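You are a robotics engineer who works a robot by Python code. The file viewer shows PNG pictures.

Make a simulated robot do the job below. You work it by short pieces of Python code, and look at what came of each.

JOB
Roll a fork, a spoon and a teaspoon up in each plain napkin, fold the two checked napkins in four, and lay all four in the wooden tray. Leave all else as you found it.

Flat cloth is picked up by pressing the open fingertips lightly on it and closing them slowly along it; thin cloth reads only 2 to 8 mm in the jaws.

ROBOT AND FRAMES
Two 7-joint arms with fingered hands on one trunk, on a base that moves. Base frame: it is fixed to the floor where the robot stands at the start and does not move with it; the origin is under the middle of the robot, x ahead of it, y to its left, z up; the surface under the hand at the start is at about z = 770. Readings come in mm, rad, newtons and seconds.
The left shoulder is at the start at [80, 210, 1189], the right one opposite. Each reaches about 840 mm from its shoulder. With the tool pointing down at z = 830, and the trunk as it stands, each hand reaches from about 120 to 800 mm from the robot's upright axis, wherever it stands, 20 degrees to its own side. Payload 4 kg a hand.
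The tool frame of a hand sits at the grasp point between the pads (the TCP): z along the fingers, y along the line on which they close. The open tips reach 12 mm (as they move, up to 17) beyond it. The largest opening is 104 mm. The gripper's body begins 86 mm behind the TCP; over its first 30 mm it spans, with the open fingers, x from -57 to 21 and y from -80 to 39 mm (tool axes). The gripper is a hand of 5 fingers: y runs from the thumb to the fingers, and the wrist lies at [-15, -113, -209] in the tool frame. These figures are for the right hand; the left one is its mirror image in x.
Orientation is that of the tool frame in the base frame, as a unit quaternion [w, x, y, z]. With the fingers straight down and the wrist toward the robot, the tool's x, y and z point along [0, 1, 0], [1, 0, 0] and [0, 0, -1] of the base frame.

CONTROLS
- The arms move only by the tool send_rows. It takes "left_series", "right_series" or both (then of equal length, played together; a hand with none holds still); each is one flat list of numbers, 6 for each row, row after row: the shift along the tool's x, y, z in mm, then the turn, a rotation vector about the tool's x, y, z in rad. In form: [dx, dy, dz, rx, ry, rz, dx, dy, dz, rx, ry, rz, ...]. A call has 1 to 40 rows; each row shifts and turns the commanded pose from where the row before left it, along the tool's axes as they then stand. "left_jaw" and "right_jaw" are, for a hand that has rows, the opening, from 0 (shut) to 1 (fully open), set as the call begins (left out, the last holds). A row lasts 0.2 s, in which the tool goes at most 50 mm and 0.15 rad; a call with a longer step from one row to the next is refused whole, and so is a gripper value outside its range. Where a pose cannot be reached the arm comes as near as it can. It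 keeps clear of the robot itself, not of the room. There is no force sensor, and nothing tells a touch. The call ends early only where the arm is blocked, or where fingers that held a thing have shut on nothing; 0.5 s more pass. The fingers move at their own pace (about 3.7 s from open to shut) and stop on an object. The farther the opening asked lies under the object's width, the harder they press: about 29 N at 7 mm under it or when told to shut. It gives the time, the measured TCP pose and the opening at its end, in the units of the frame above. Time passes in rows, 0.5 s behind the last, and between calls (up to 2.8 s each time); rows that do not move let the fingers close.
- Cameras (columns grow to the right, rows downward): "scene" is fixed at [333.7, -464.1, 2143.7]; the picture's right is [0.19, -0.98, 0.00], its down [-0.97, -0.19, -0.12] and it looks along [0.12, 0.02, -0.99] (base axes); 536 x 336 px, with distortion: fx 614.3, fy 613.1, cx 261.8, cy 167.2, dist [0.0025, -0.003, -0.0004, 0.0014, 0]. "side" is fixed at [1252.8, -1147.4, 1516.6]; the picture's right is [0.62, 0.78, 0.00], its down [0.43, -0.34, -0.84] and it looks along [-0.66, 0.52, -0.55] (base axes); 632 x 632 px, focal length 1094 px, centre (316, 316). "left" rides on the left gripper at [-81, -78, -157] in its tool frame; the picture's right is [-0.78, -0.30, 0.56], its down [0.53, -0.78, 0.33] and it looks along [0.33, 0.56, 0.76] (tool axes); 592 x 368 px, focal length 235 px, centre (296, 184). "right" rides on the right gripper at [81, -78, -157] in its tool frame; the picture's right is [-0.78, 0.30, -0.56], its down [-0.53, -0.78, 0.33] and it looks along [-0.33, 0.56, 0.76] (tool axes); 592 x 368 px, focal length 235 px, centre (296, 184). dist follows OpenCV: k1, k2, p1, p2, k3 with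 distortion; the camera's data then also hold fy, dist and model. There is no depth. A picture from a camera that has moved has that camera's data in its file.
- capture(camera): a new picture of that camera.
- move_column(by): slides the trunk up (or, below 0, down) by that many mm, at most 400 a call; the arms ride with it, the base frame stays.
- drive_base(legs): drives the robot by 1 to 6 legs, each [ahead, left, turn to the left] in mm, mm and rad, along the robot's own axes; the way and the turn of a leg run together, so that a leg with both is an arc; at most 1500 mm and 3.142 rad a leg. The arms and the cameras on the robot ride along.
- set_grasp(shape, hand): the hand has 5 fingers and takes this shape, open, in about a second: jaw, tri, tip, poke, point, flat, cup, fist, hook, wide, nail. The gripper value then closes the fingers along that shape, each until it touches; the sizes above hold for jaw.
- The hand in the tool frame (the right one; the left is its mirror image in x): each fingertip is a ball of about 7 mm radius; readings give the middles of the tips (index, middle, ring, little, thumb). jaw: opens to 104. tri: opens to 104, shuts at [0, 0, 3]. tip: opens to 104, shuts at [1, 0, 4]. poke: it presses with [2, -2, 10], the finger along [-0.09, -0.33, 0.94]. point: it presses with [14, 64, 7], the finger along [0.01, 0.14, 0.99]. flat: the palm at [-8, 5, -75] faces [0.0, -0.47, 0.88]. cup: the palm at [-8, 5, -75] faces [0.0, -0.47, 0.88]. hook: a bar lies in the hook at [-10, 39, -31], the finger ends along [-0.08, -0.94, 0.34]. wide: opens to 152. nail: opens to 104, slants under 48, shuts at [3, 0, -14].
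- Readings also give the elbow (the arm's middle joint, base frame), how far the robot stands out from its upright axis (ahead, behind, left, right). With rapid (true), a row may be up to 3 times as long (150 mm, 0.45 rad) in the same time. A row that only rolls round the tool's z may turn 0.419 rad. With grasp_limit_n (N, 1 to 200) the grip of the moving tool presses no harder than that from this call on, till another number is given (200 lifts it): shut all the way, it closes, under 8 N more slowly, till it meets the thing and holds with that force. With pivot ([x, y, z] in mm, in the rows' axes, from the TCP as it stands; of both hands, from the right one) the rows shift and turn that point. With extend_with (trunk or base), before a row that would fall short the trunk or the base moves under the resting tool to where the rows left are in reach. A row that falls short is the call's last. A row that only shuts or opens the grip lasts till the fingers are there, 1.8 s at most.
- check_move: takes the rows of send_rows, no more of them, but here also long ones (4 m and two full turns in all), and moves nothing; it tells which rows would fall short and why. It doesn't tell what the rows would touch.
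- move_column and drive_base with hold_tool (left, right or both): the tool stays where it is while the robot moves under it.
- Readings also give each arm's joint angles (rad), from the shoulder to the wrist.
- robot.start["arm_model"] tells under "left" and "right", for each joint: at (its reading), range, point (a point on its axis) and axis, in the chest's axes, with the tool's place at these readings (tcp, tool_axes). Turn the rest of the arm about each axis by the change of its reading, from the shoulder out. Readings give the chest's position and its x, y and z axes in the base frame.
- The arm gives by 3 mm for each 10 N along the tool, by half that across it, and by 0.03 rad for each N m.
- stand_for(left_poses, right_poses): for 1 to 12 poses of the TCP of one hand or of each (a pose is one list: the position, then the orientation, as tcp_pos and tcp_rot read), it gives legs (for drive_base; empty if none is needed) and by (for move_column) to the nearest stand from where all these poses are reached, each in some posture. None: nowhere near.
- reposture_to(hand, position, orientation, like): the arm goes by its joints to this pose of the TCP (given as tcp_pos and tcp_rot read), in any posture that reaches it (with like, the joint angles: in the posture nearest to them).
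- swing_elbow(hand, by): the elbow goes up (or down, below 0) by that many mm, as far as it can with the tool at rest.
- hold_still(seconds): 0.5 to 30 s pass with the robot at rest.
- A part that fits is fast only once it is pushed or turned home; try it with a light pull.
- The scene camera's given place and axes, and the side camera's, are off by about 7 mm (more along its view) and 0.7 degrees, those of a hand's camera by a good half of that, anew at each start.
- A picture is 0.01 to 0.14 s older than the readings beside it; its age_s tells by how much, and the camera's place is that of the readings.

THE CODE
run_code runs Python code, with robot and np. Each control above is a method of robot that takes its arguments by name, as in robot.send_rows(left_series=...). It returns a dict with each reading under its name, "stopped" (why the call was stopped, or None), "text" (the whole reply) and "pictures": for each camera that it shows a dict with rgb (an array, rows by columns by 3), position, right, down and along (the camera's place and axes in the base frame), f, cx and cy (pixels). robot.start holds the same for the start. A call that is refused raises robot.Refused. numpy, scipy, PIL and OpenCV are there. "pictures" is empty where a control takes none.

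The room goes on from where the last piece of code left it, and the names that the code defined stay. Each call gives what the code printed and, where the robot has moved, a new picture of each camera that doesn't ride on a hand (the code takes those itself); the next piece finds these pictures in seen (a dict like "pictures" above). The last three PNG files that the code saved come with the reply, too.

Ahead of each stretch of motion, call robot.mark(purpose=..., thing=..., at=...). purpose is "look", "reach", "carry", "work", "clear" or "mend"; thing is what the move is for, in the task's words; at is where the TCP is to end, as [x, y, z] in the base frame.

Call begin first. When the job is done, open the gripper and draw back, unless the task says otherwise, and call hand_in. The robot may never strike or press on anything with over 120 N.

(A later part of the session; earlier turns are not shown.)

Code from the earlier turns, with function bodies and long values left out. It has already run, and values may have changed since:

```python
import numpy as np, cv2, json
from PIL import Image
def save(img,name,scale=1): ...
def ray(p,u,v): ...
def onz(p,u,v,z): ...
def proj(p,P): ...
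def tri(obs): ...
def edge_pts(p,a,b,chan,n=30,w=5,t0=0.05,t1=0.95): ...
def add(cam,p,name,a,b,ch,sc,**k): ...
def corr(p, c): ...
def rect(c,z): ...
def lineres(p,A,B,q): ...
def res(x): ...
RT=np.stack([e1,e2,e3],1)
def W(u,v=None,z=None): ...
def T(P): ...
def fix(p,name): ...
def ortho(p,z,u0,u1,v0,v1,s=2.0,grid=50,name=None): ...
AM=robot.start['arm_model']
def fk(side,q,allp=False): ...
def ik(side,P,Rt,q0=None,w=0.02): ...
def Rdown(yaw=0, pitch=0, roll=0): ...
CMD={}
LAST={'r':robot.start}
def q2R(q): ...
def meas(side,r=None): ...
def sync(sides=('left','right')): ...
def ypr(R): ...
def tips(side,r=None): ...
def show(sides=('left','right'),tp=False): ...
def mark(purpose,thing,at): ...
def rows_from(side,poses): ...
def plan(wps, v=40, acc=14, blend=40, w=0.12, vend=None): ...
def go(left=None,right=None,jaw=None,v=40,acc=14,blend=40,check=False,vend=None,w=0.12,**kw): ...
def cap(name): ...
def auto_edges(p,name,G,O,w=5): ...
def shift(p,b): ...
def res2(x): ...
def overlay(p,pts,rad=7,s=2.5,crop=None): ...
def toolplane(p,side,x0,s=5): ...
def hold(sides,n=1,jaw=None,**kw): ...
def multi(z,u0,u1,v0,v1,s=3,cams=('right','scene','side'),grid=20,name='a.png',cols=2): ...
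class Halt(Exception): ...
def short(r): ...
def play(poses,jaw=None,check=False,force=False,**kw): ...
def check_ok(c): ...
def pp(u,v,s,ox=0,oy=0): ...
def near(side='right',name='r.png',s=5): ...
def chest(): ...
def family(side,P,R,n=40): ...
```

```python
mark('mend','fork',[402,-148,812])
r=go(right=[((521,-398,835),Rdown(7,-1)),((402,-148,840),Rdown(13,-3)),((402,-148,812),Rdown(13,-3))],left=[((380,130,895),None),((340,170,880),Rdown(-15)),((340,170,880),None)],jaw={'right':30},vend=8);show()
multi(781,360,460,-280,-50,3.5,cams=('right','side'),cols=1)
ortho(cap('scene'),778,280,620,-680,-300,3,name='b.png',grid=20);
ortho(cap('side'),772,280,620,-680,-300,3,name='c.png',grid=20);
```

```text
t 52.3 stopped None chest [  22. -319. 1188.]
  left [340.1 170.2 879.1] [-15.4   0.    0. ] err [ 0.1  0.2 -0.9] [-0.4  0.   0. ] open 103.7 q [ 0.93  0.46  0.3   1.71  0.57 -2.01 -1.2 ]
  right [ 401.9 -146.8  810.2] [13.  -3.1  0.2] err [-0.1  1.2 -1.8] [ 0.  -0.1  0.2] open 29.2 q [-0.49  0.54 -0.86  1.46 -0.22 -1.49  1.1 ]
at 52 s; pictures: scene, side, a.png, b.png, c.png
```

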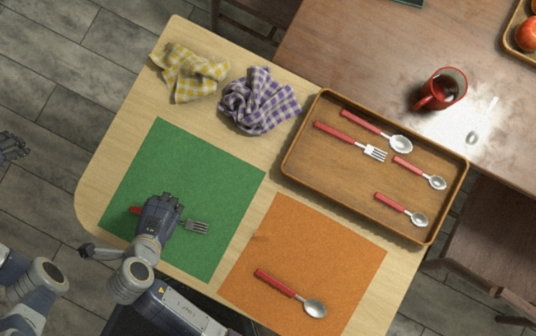

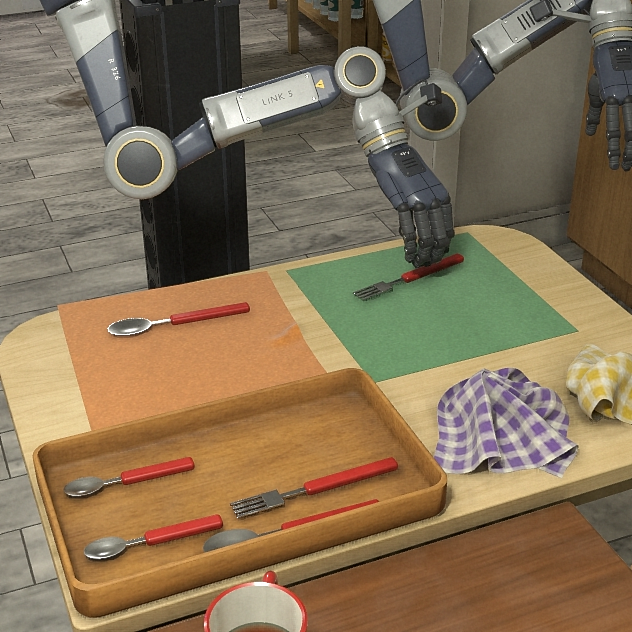

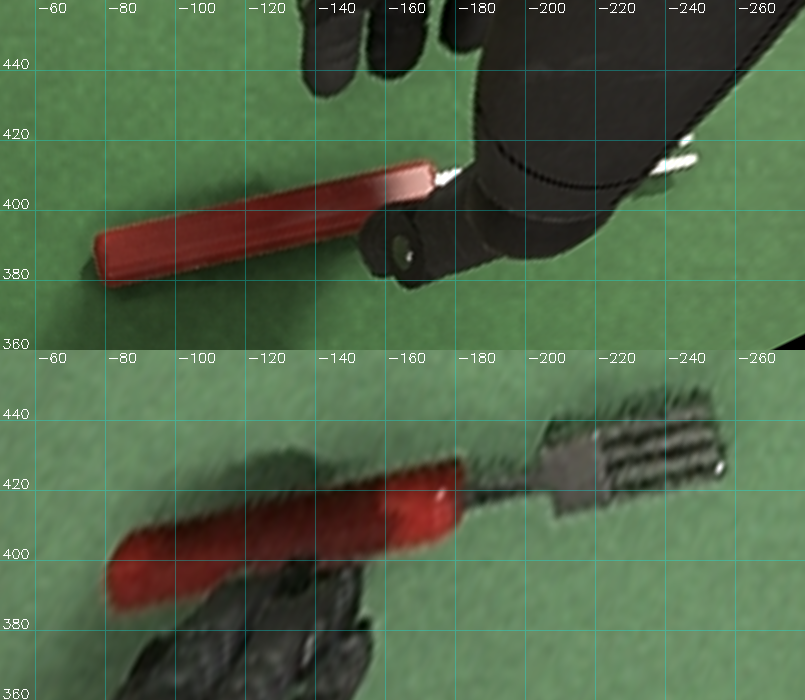

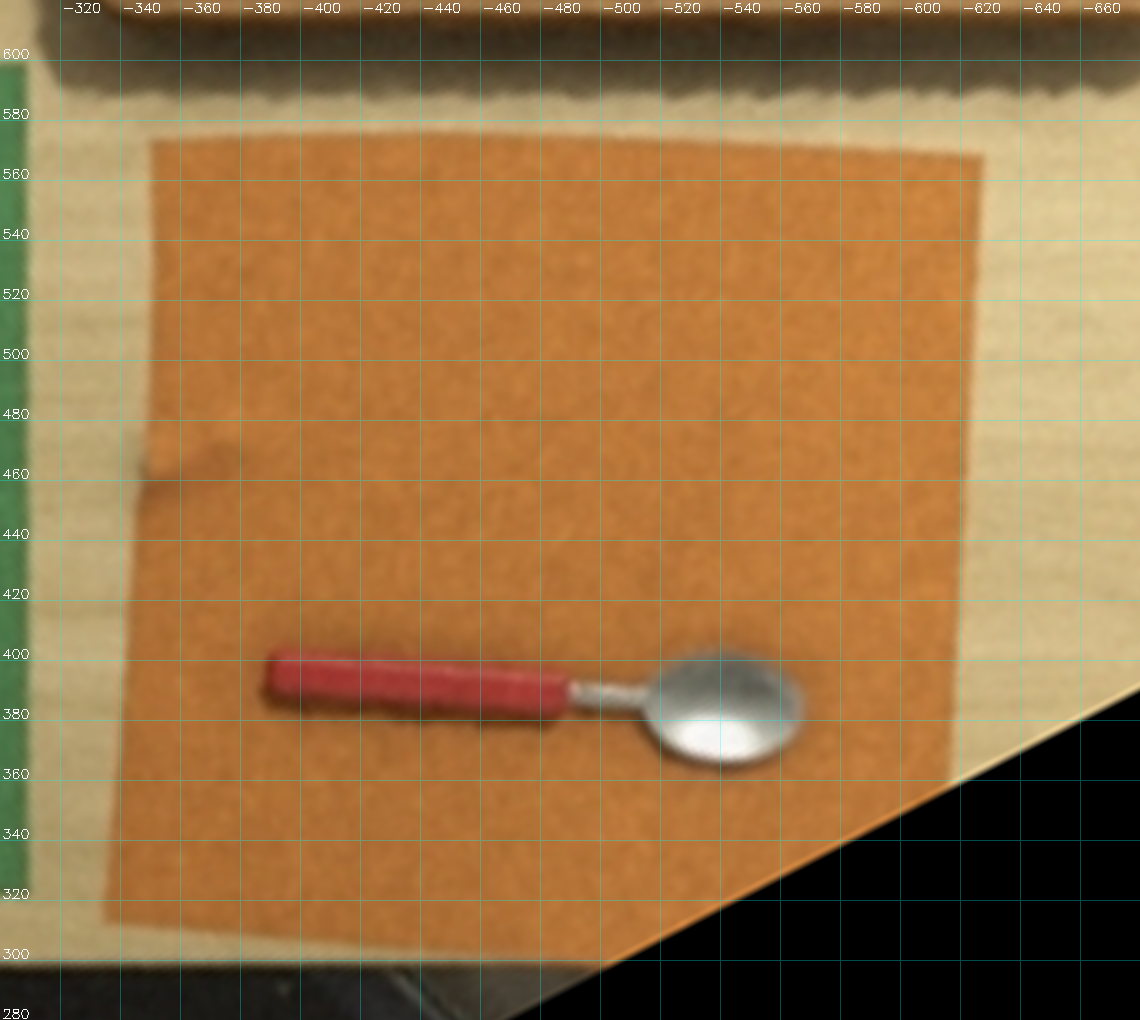

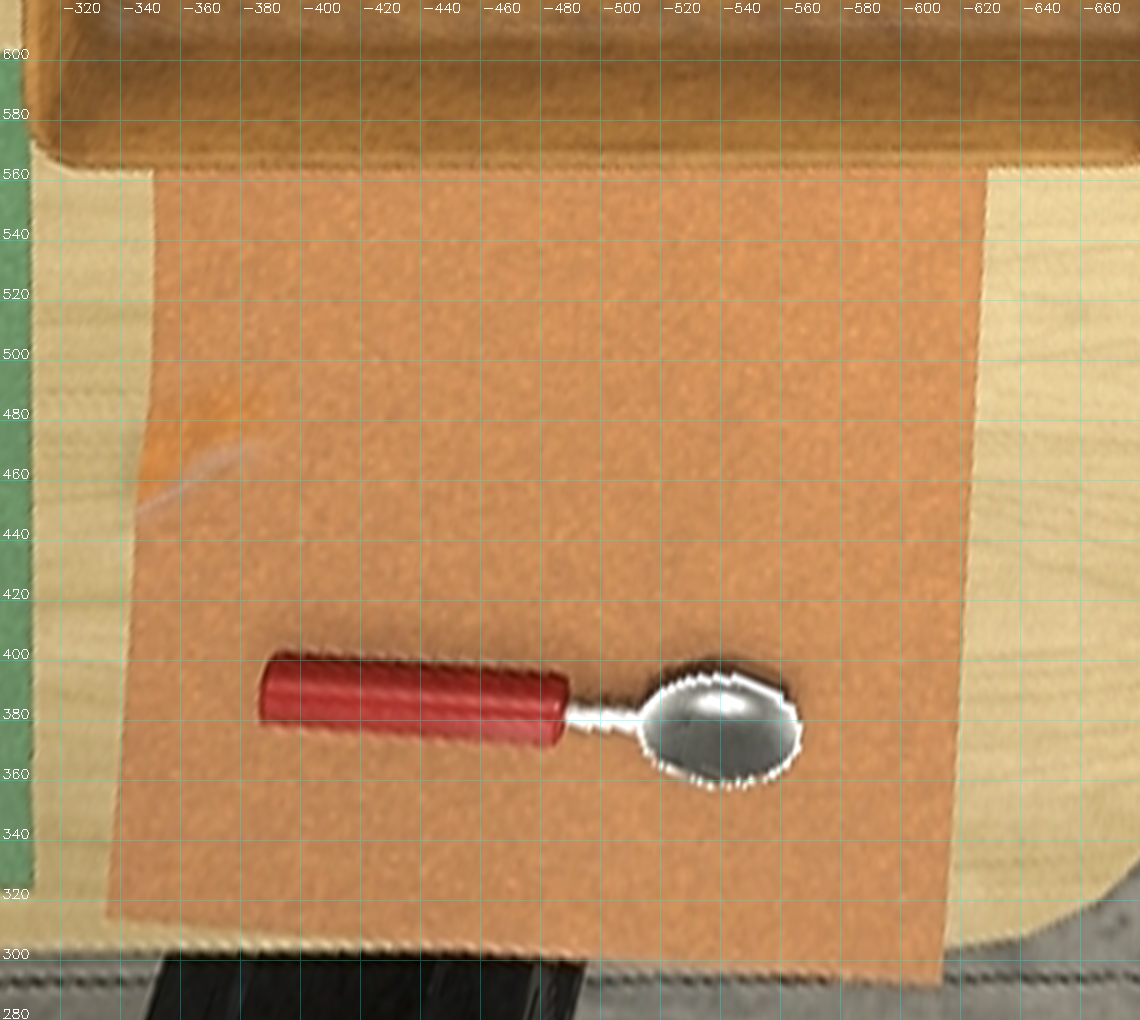

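```python
def gripped(side='right',lo=9.5):
    f=np.array(LAST['r'][side+'_fingertips']);g=f[0,1]-f[4,1]-14
    print('gap index-thumb',round(g,1),'middle',round(f[1,1]-f[4,1]-14,1))
    if g<lo: raise Halt('grip')
sync()
r=go(right=[((401.8,-148,783.3),Rdown(12.7,-3))],v=15,acc=8,vend=4);show(['right'])
r=hold(['right'],1,jaw={'right':8},grasp_limit_n=10);show(['right'],True);gripped()
mark('carry','fork',[406,-462,794])
r=go(right=[((401.8,-148,835),Rdown(12.7,-3)),((407,-462,840),Rdown(3,-3)),((407,-462,810),Rdown(3,-3))],v=35,acc=10,blend=30,vend=7);show(['right'],True);gripped()
multi(806,340,460,-620,-360,3.5,cols=1)
```

```text
t 53.6 stopped None chest [  22. -319. 1189.]
  right [ 402.  -148.2  784. ] [13.1 -3.  -0.3] err [ 0.2 -0.2  0.7] [ 0.4  0.  -0.3] open 29.3 q [-0.47  0.52 -0.89  1.4  -0.24 -1.43  1.13]
t 54.5 stopped None chest [  22. -319. 1189.]
  right [ 402.3 -148.6  783.3] [13.1 -3.1 -0.4] err [ 0.5 -0.6  0. ] [ 0.4 -0.1 -0.4] open 16.3 q [-0.47  0.52 -0.89  1.4  -0.24 -1.43  1.13]
    tool tips [[5.6, 14.1, 4.0], [-11.2, 13.9, 2.5], [-27.9, 11.7, 0.8], [-43.7, 12.3, -12.0], [1.5, -11.8, 1.7]]
    tips [[415.0, -139.9, 780.0], [418.5, -156.3, 781.6], [420.0, -173.1, 783.3], [423.5, -188.4, 796.3], [390.6, -149.8, 781.0]]
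gap index-thumb 11.9 middle 11.7
t 57.8 stopped None chest [  22. -320. 1189.]
  right [ 407.4 -462.8  811.4] [ 3.1 -3.  -0.3] err [ 0.4 -0.8  1.4] [ 0.1  0.  -0.3] open 15.8 q [ 0.31 -0.28 -0.46  2.13 -0.16 -1.18  0.04]
    tool tips [[5.6, 14.1, 4.0], [-11.2, 13.9, 2.5], [-27.2, 11.2, 1.3], [-42.3, 10.8, -11.9], [1.5, -11.8, 1.7]]
    tips [[421.4, -456.5, 808.1], [422.0, -473.3, 809.7], [420.1, -489.4, 810.8], [419.8, -504.5, 824.1], [395.7, -462.0, 809.1]]
gap index-thumb 11.9 middle 11.7
at 58 s; pictures: scene, side, a.png
```

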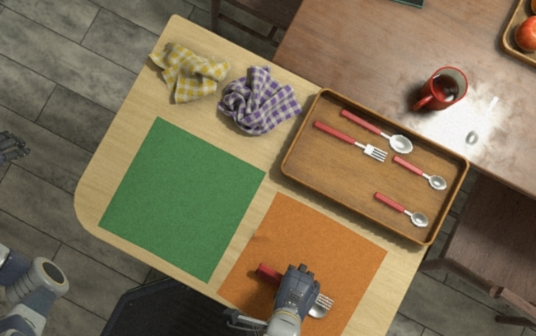

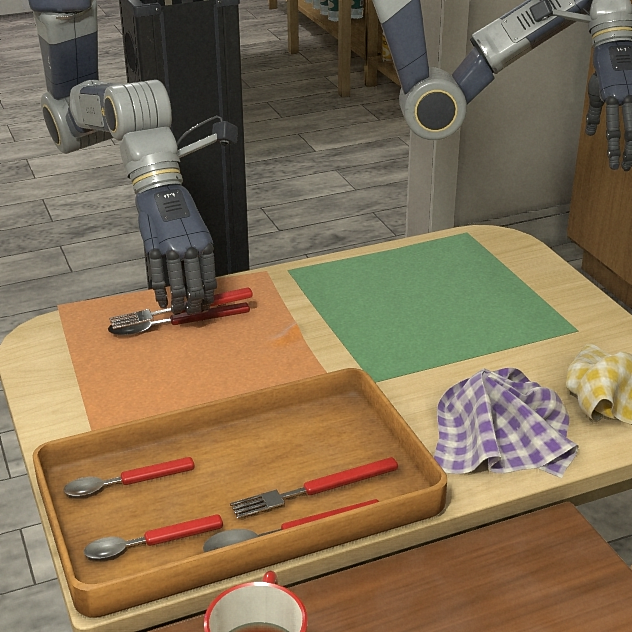

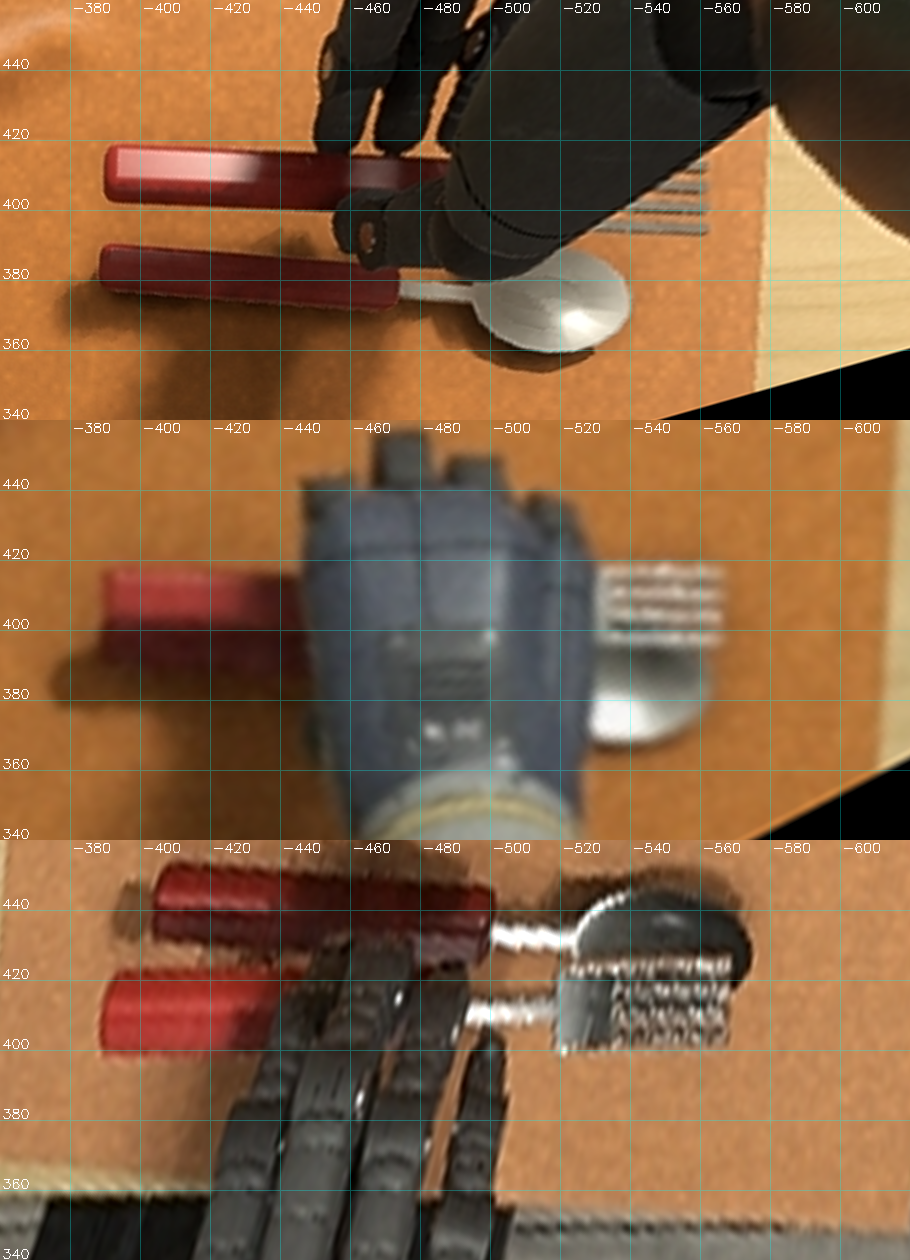

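```python
sync()
r=go(right=[((404.2,-463,792.3),Rdown(0.7,-3))],v=9,acc=5,vend=3);show(['right'])
if abs(meas('right')[0][2]-792.3)>3: raise Halt('height')
mark('clear','fork',[404,-463,820])
r=hold(['right'],1,jaw={'right':29});sync()
mark('reach','teaspoon',[665.5,-598,820])
r=go(right=[((404,-463,850),Rdown(0,-3)),((665.5,-598,860),Rdown(-2,-3)),((665.5,-598,820),Rdown(-2,-3))],blend=35,vend=8);show(['right'],True)
multi(786,620,720,-700,-500,4,cams=('right','side'),cols=1)
ortho(cap('scene'),780,320,470,-620,-340,4,name='b.png',grid=20);
ortho(cap('side'),780,320,470,-620,-340,4,name='c.png',grid=20);
```

```text
t 58.9 stopped None chest [  22. -320. 1189.]
  right [ 403.8 -462.6  792.6] [ 0.8 -3.   0.2] err [-0.4  0.4  0.3] [0.1 0.  0.2] open 15.8 q [ 0.31 -0.33 -0.45  2.09 -0.2  -1.09  0.09]
t 63.5 stopped None chest [  23. -320. 1189.]
  right [ 665.8 -599.4  820.2] [-2.  -3.4  0.2] err [ 0.3 -1.4  0.2] [ 0.  -0.4  0.2] open 27.2 q [ 0.4   0.64 -0.35  1.2   0.23 -1.09 -0.02]
    tool tips [[6.1, 21.0, 4.2], [-11.0, 22.3, 3.6], [-26.9, 22.4, 0.5], [-42.5, 25.1, -11.7], [0.1, -22.2, 4.3]]
    tips [[687.2, -594.1, 817.3], [687.8, -611.2, 817.9], [687.2, -627.1, 820.9], [688.6, -642.8, 833.2], [643.9, -598.5, 814.6]]
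at 63 s; pictures: scene, side, a.png, b.png, c.png
```

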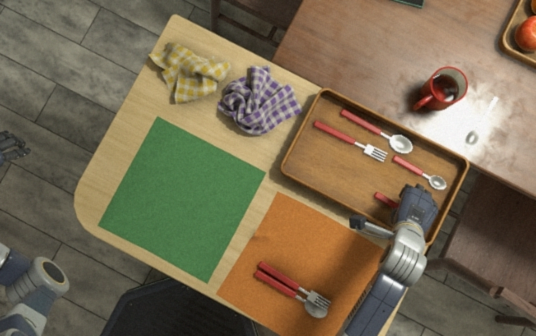

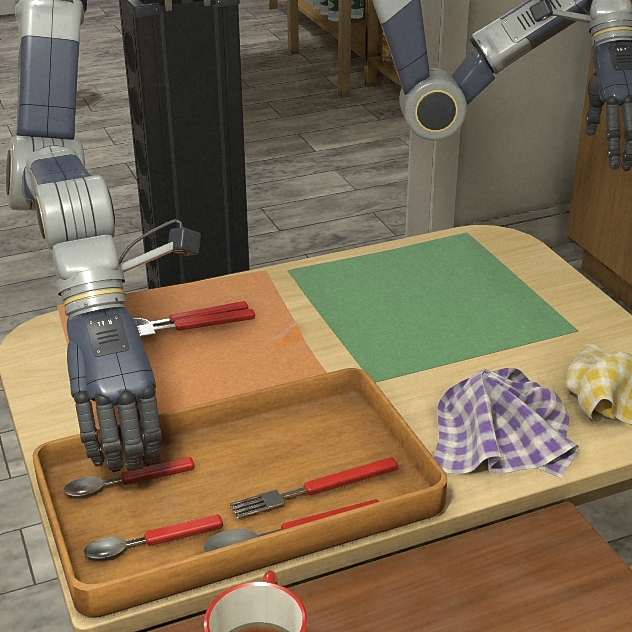

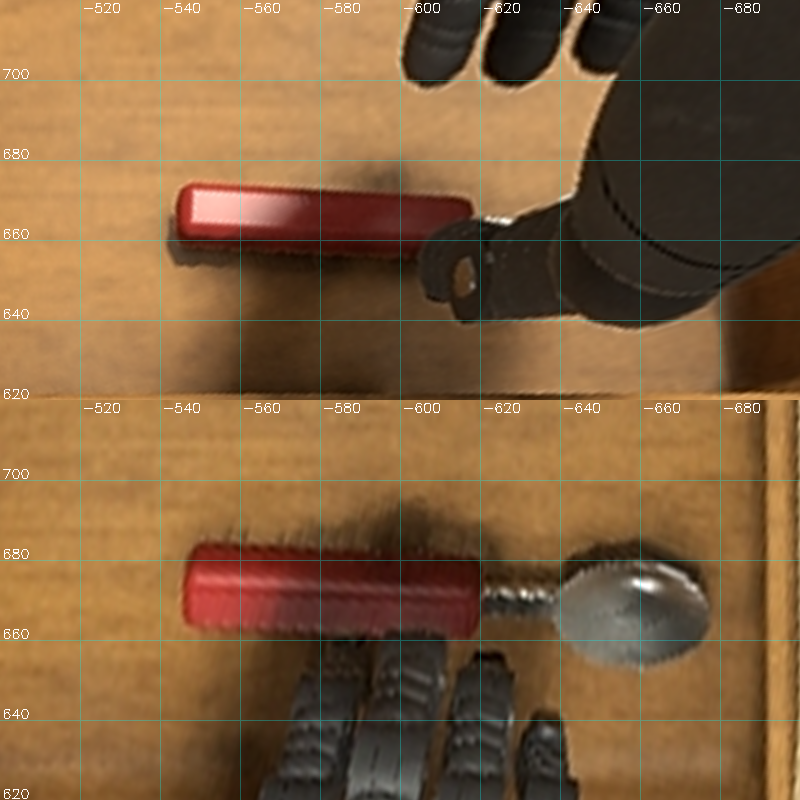

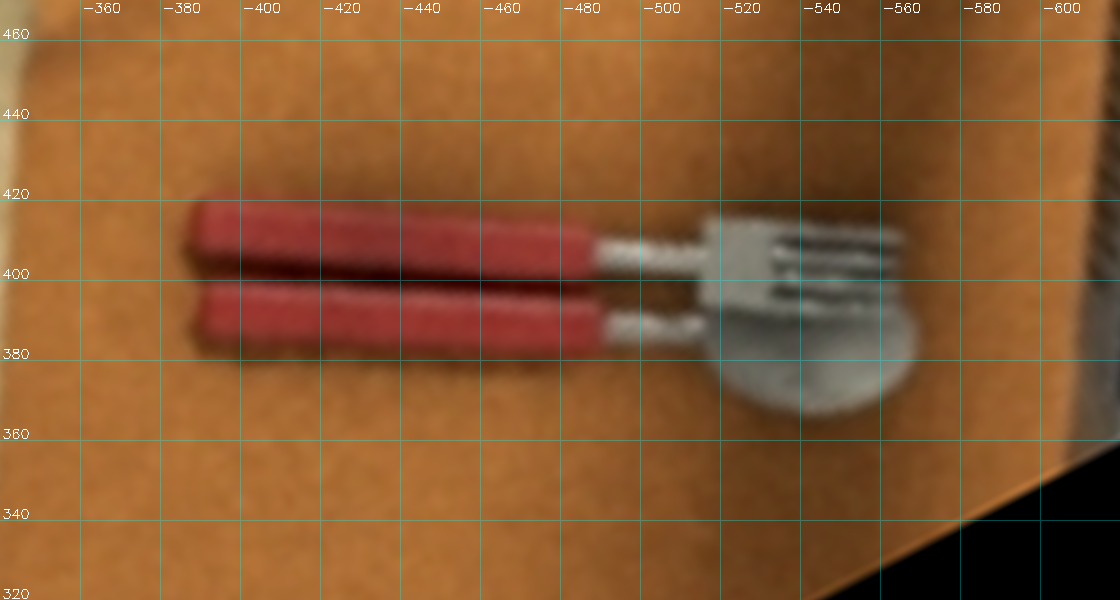

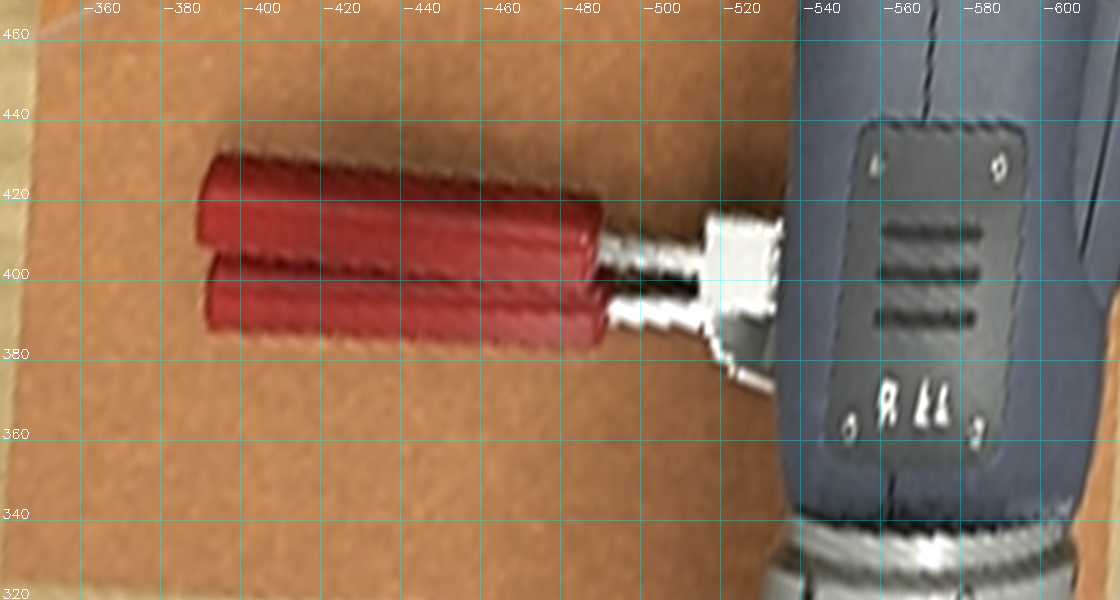

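```python
sync()
r=go(right=[((665.3,-598,789.3),Rdown(-2.3,-2))],v=15,acc=8,vend=4);show(['right'],True)
r=hold(['right'],1,jaw={'right':8},grasp_limit_n=10);show(['right'],True);gripped()
mark('carry','teaspoon',[400,-442,797])
r=go(right=[((665,-598,850),Rdown(-2,-2)),((400,-442,855),Rdown(1,-2)),((400,-442,815),Rdown(1,-2))],v=35,acc=10,blend=30,vend=7);show(['right'],True);gripped()
multi(810,340,460,-600,-360,3.5,cols=1)
```

```text
t 64.5 stopped None chest [  23. -320. 1189.]
  right [ 664.7 -598.1  789.7] [-2.4 -1.7 -0.1] err [-0.6 -0.1  0.4] [-0.1  0.3 -0.1] open 27.2 q [ 0.39  0.62 -0.36  1.12  0.22 -1.03 -0.01]
    tool tips [[6.1, 21.0, 4.2], [-11.0, 22.3, 3.6], [-26.9, 22.4, 0.5], [-42.5, 25.1, -11.7], [0.1, -22.2, 4.3]]
    tips [[686.1, -592.9, 786.1], [686.7, -610.0, 786.8], [686.0, -625.9, 789.9], [687.7, -641.6, 802.3], [642.7, -597.0, 784.7]]
t 65.7 stopped None chest [  23. -320. 1189.]
  right [ 664.9 -598.1  789.2] [-2.4 -1.9 -0.3] err [-0.4 -0.1 -0.1] [-0.1  0.1 -0.3] open 13.3 q [ 0.39  0.62 -0.36  1.12  0.22 -1.03 -0.01]
    tool tips [[4.8, 13.3, 2.7], [-11.2, 11.3, 4.0], [-28.6, 7.4, 1.2], [-42.9, 10.6, -12.0], [0.9, -13.7, 1.4]]
    tips [[678.4, -593.9, 786.9], [675.8, -609.8, 785.6], [671.1, -627.0, 788.4], [673.2, -641.4, 801.7], [651.3, -596.7, 787.3]]
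gap index-thumb 13.0 middle 11.0
t 69.0 stopped None chest [  22. -320. 1189.]
  right [ 399.5 -440.8  815.3] [ 0.6 -1.9 -0.1] err [-0.5  1.2  0.3] [-0.4  0.1 -0.1] open 11.8 q [ 0.27 -0.26 -0.55  2.14 -0.29 -1.24  0.21]
    tool tips [[6.1, 12.7, 3.6], [-11.2, 11.3, 4.0], [-28.6, 7.4, 1.2], [-42.9, 10.6, -12.0], [-0.2, -13.9, 2.4]]
    tips [[412.2, -434.6, 812.1], [411.0, -451.9, 811.7], [407.2, -469.3, 814.4], [410.1, -483.5, 827.8], [385.7, -441.1, 812.4]]
gap index-thumb 12.6 middle 11.2
at 69 s; pictures: scene, side, a.png
```

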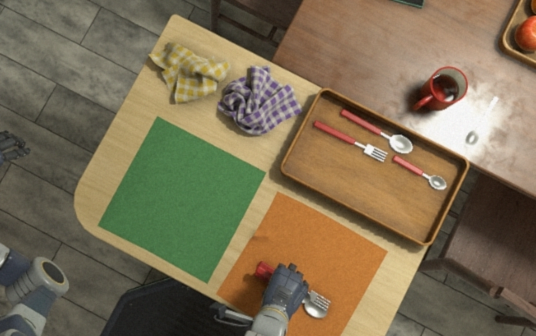

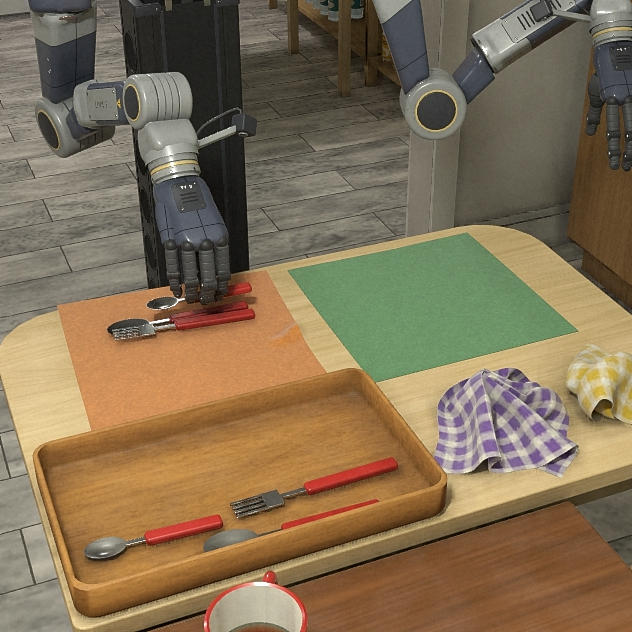

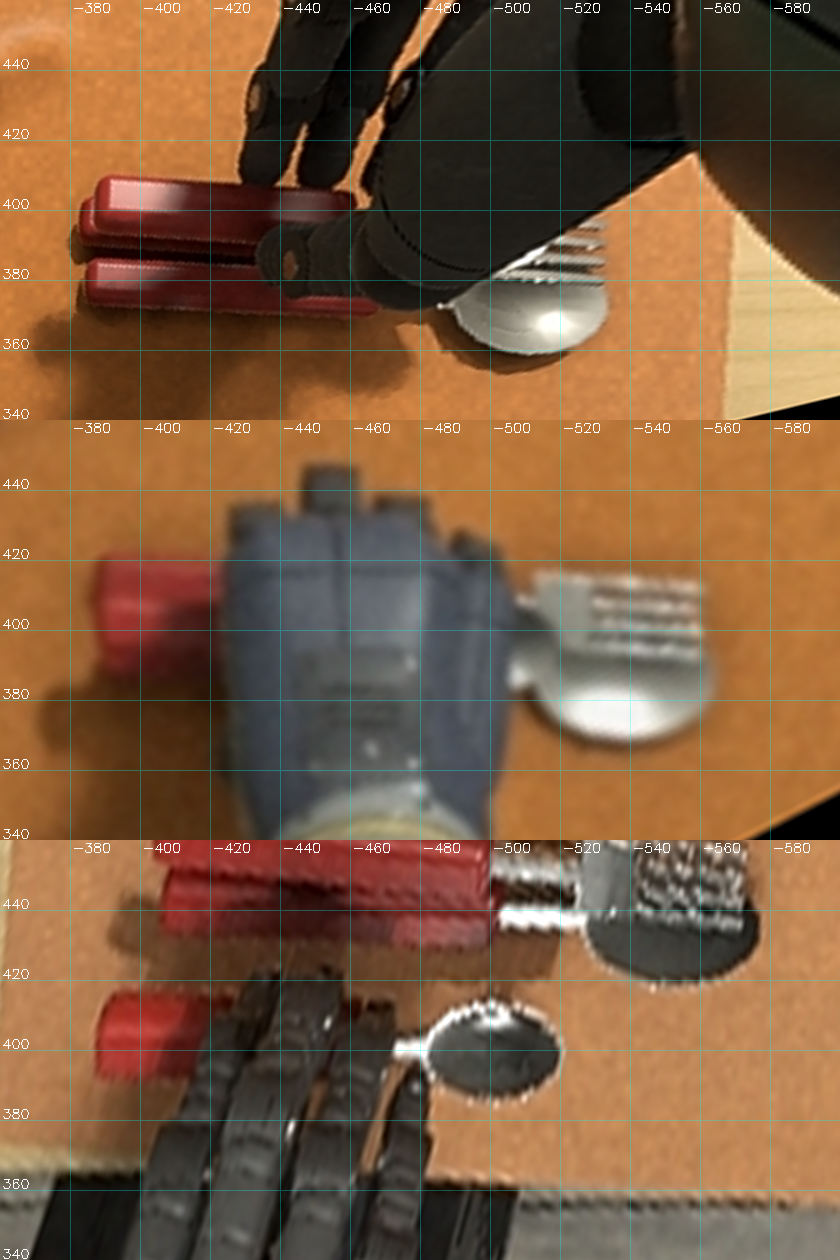

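```python
sync()
r=go(right=[((400,-441.5,796.3),Rdown(0.8,-2))],v=9,acc=5,vend=3);show(['right'])
mark('clear','teaspoon',[400,-441,825])
r=hold(['right'],1,jaw={'right':25})
def ck(**k):
    wps={s:k.pop(s) for s in ('left','right') if s in k};ps=plan(wps,**k)
    c=robot.check_move(**{s+'_series':rows_from(s,p) for s,p in ps.items()})
    t=[l for l in c['text'].split('\n') if 'fingertips' not in l];return len(next(iter(ps.values()))),t
for dy,dr in ((0,0),(6,0),(10,0),(0,5),(5,5),(15,0)):
    RL=Rdown(-4-dy,0,-dr);RR=Rdown(-4+dy,0,dr)
    print(dy,dr,ck(right=[((400,-441.5,840),None),((325,-578,840),RR),((322,-578,815),RR),((322,-578,782),RR)],left=[((345,50,870),Rdown(-12)),((340,-280,850),RL),((331,-370,815),RL),((331,-370,782),RL)]))
near();
```

```text
t 70.3 stopped None chest [  22. -320. 1189.]
  right [ 400.8 -441.3  796.3] [ 1.  -2.2  0. ] err [0.8 0.2 0. ] [ 0.2 -0.2  0. ] open 12.4 q [ 0.27 -0.3  -0.51  2.09 -0.27 -1.15  0.19]
0 0 (17, ['every row is in reach'])
6 0 (17, ['every row is in reach'])
10 0 (17, ['every row is in reach'])
0 5 (17, ['every row is in reach'])
5 5 (17, ['every row is in reach'])
15 0 (17, ['every row is in reach'])
at 72 s; pictures: scene, side, r.png
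```

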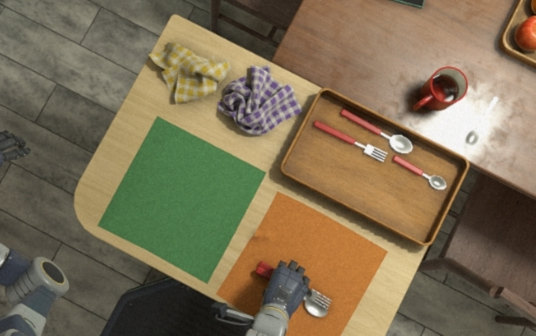

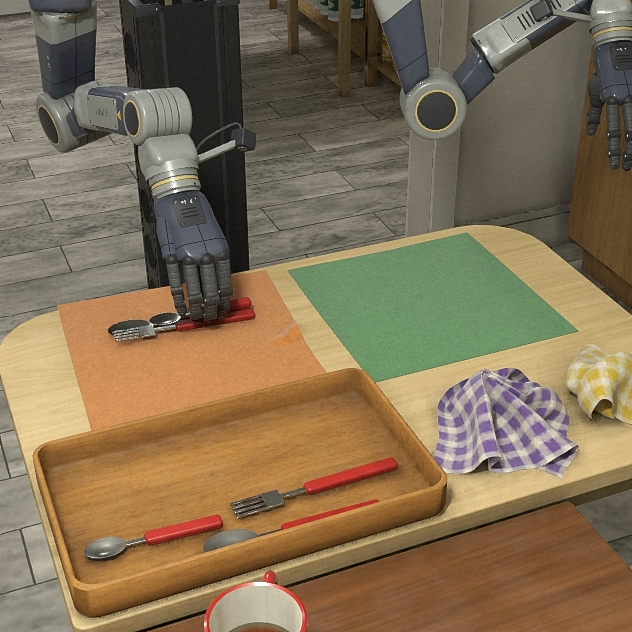

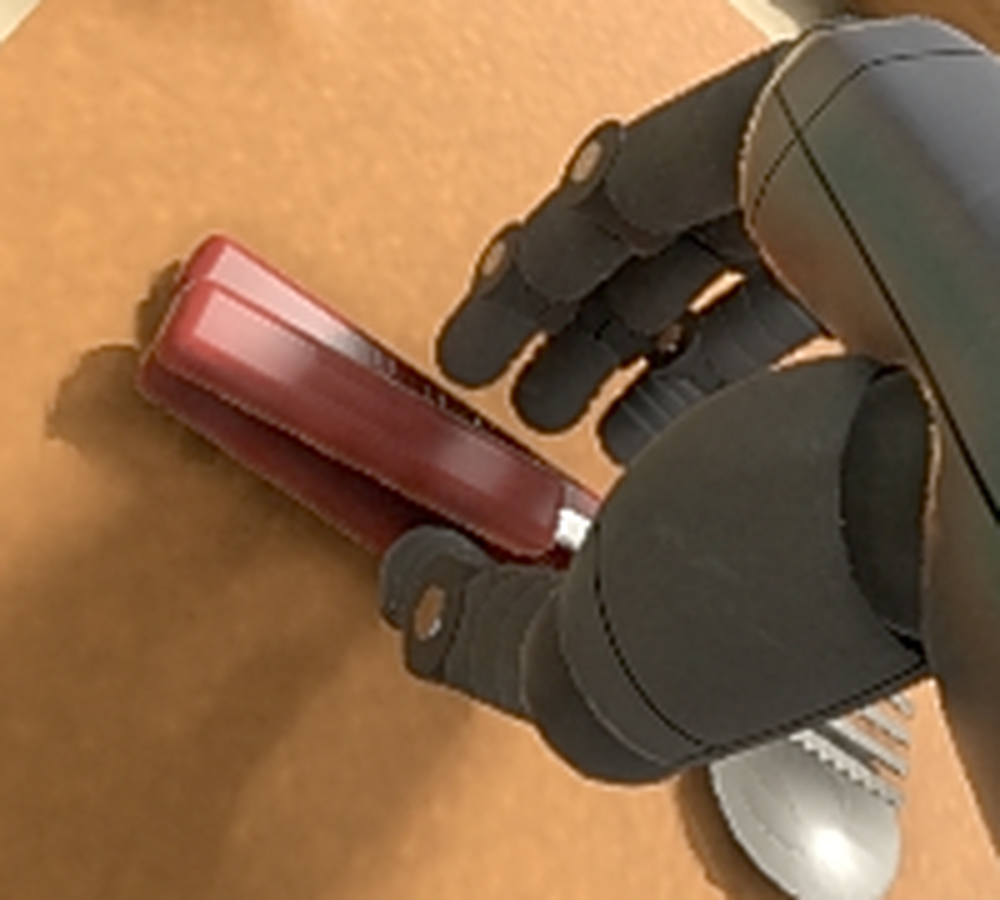

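```python
sync()
RL=Rdown(-10,-1,0);RR=Rdown(2,-1,0)
mark('reach','orange napkin',[322,-578,800])
r=go(right=[((400,-441.5,840),None),((325,-578,840),RR),((322,-578,800),RR)],left=[((345,50,870),Rdown(-12)),((340,-300,850),RL),((331,-370,800),RL)],jaw={'left':24},vend=7);show(tp=True)
multi(771.5,270,450,-660,-300,2.5,cams=('left','right','scene','side'),cols=2)
def both(name='b.png',s=4):
    Image.fromarray(np.hstack([near('left',None),near('right',None)])).resize((400*s,180*s),Image.LANCZOS).save(name)
save(np.hstack([cap('left')['rgb'],cap('right')['rgb']]),'b.png',1.5)
```

```text
t 76.6 stopped None chest [  21. -321. 1189.]
  left [ 331.1 -370.6  801.8] [-9.8 -1.1  0.1] err [ 0.1 -0.6  1.8] [ 0.2 -0.1  0.1] open 23.4 q [ 0.11 -0.01 -1.2   1.92 -0.52 -1.48  0.84]
    tool tips [[-6.1, 19.3, 4.1], [10.3, 19.4, 3.4], [26.7, 19.2, -0.2], [42.8, 22.1, -12.0], [0.3, -20.7, 2.9]]
    tips [[349.2, -379.9, 798.1], [352.1, -363.7, 798.8], [354.6, -347.5, 802.4], [360.0, -332.1, 814.3], [310.9, -366.8, 798.5]]
  right [ 321.7 -578.6  799.9] [ 2.  -1.   0.1] err [-0.3 -0.6 -0.1] [0.  0.  0.1] open 25.9 q [ 0.38 -0.54  0.13  2.26  0.4  -1.15 -0.55]
    tool tips [[6.1, 19.6, 3.6], [-10.8, 19.7, 4.0], [-27.5, 19.6, -0.4], [-42.6, 21.8, -12.3], [0.1, -19.7, 2.3]]
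    tips [[341.1, -571.8, 796.6], [341.8, -588.7, 796.2], [342.2, -605.4, 800.6], [344.7, -620.4, 812.5], [302.0, -579.2, 797.3]]
at 77 s; pictures: scene, side, a.png, b.png
```

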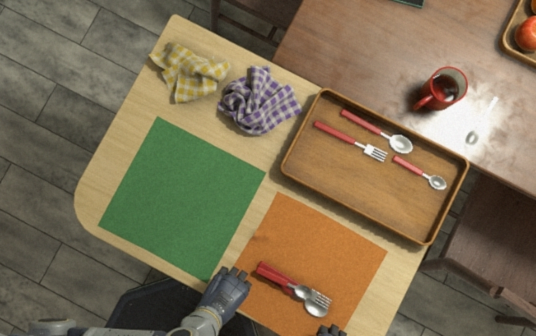

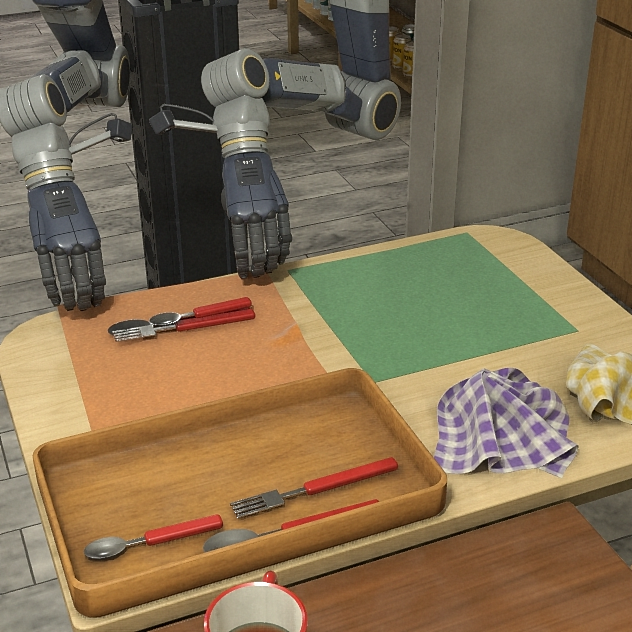

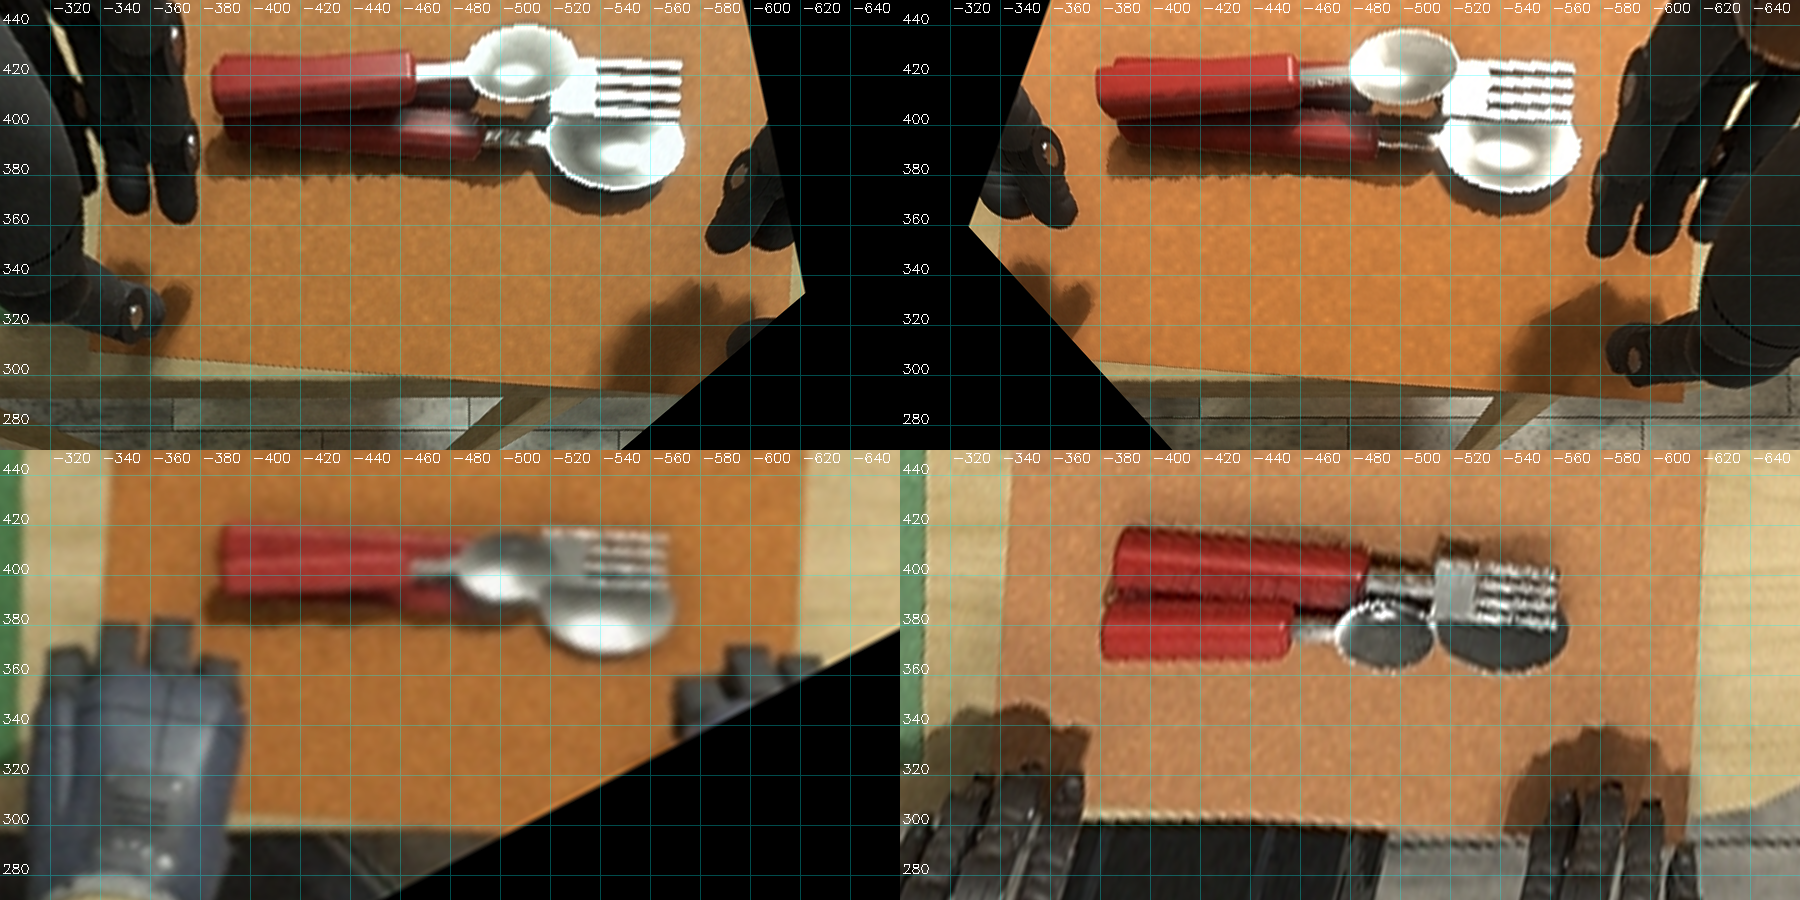

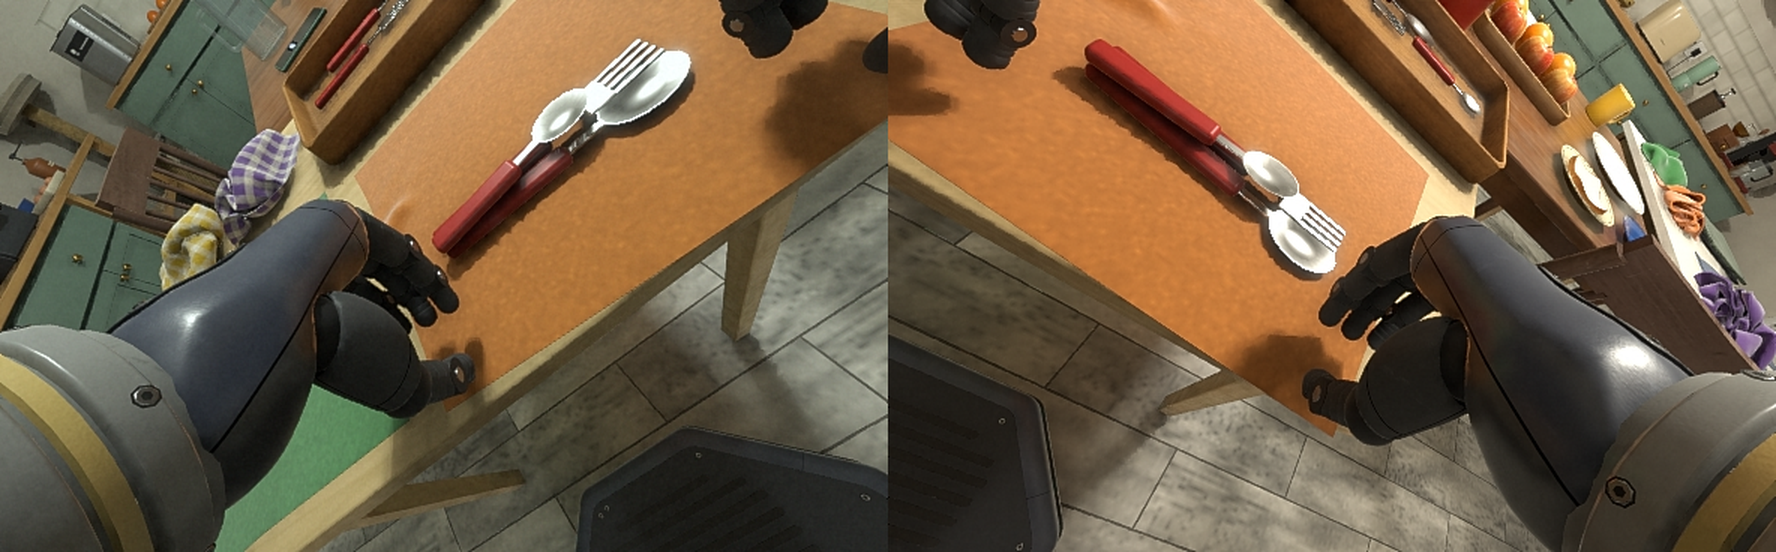

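```python
sync()
RL=Rdown(-10,-2,0);RR=Rdown(2,-2,0)
r=go(left=[((332,-370,780.5),RL)],right=[((322,-578,780.5),RR)],v=8,acc=5,vend=2.5);show(tp=True)
def pinch(sides,shift=0,n=6,limit=7,dz=0):
    ps={s:[(CMD[s][0]+CMD[s][1][:,1]*[1,1,0]*shift*min(1,k/(n-1))+[0,0,dz*min(1,k/(n-1))],CMD[s][1]) for k in range(1,n+1)] for s in sides}
    return play(ps,jaw={s:0 for s in sides},grasp_limit_n=limit)
r=pinch(['left','right'],shift=8,n=8);show(tp=True)
both()
```

```text
t 78.0 stopped None chest [  20. -321. 1189.]
  left [ 331.1 -370.   782.7] [-10.3  -1.9  -0.1] err [-0.9  0.   2.2] [-0.3  0.1 -0.1] open 23.5 q [ 0.13 -0.11 -1.14  1.88 -0.58 -1.35  0.79]
    tool tips [[-6.1, 19.3, 4.1], [10.3, 19.4, 3.4], [26.7, 19.2, -0.2], [42.8, 22.1, -12.0], [0.3, -18.8, 2.5]]
    tips [[349.1, -379.4, 779.3], [352.1, -363.3, 779.9], [354.7, -347.1, 783.5], [360.1, -331.7, 795.3], [312.7, -366.3, 779.6]]
  right [ 322.2 -577.5  783.3] [ 2.  -2.   0.1] err [0.2 0.5 2.8] [0.  0.  0.1] open 24.2 q [ 0.34 -0.57  0.15  2.21  0.43 -1.05 -0.57]
    tool tips [[6.1, 19.6, 3.6], [-10.8, 19.7, 4.0], [-27.5, 19.6, -0.4], [-42.6, 21.8, -12.3], [0.1, -19.7, 2.3]]
    tips [[341.7, -570.7, 780.4], [342.4, -587.6, 780.0], [342.7, -604.3, 784.3], [345.0, -619.4, 796.3], [302.6, -578.1, 780.3]]
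t 80.1 stopped None chest [  20. -321. 1189.]
  left [ 338.9 -371.4  782.5] [-10.4  -1.9  -0.1] err [-1.  -0.1  2. ] [-0.4  0.1 -0.1] open 0.0 q [ 0.13 -0.06 -1.16  1.86 -0.55 -1.36  0.81]
    tool tips [[-5.7, 1.3, 4.0], [10.8, -0.4, 4.2], [28.1, -0.6, 2.0], [44.1, 0.5, -12.2], [0.0, -6.1, 3.4]]
    tips [[339.3, -377.3, 778.6], [340.6, -360.8, 778.3], [343.5, -343.7, 780.4], [347.0, -328.1, 794.6], [333.0, -370.4, 778.9]]
  right [ 329.  -577.3  783.5] [ 2.2 -2.   0.1] err [-1.   0.4  3. ] [0.2 0.  0.1] open 0.0 q [ 0.34 -0.55  0.13  2.2   0.41 -1.06 -0.55]
    tool tips [[6.9, 2.1, 3.7], [-11.1, 0.2, 3.8], [-28.0, 0.0, 0.5], [-42.5, 2.4, -12.5], [-0.8, -6.5, 4.4]]
    tips [[331.0, -570.3, 779.9], [329.7, -588.4, 779.7], [330.1, -605.3, 783.0], [332.6, -619.7, 796.0], [322.7, -578.3, 778.9]]
at 80 s; pictures: scene, side, b.png
```

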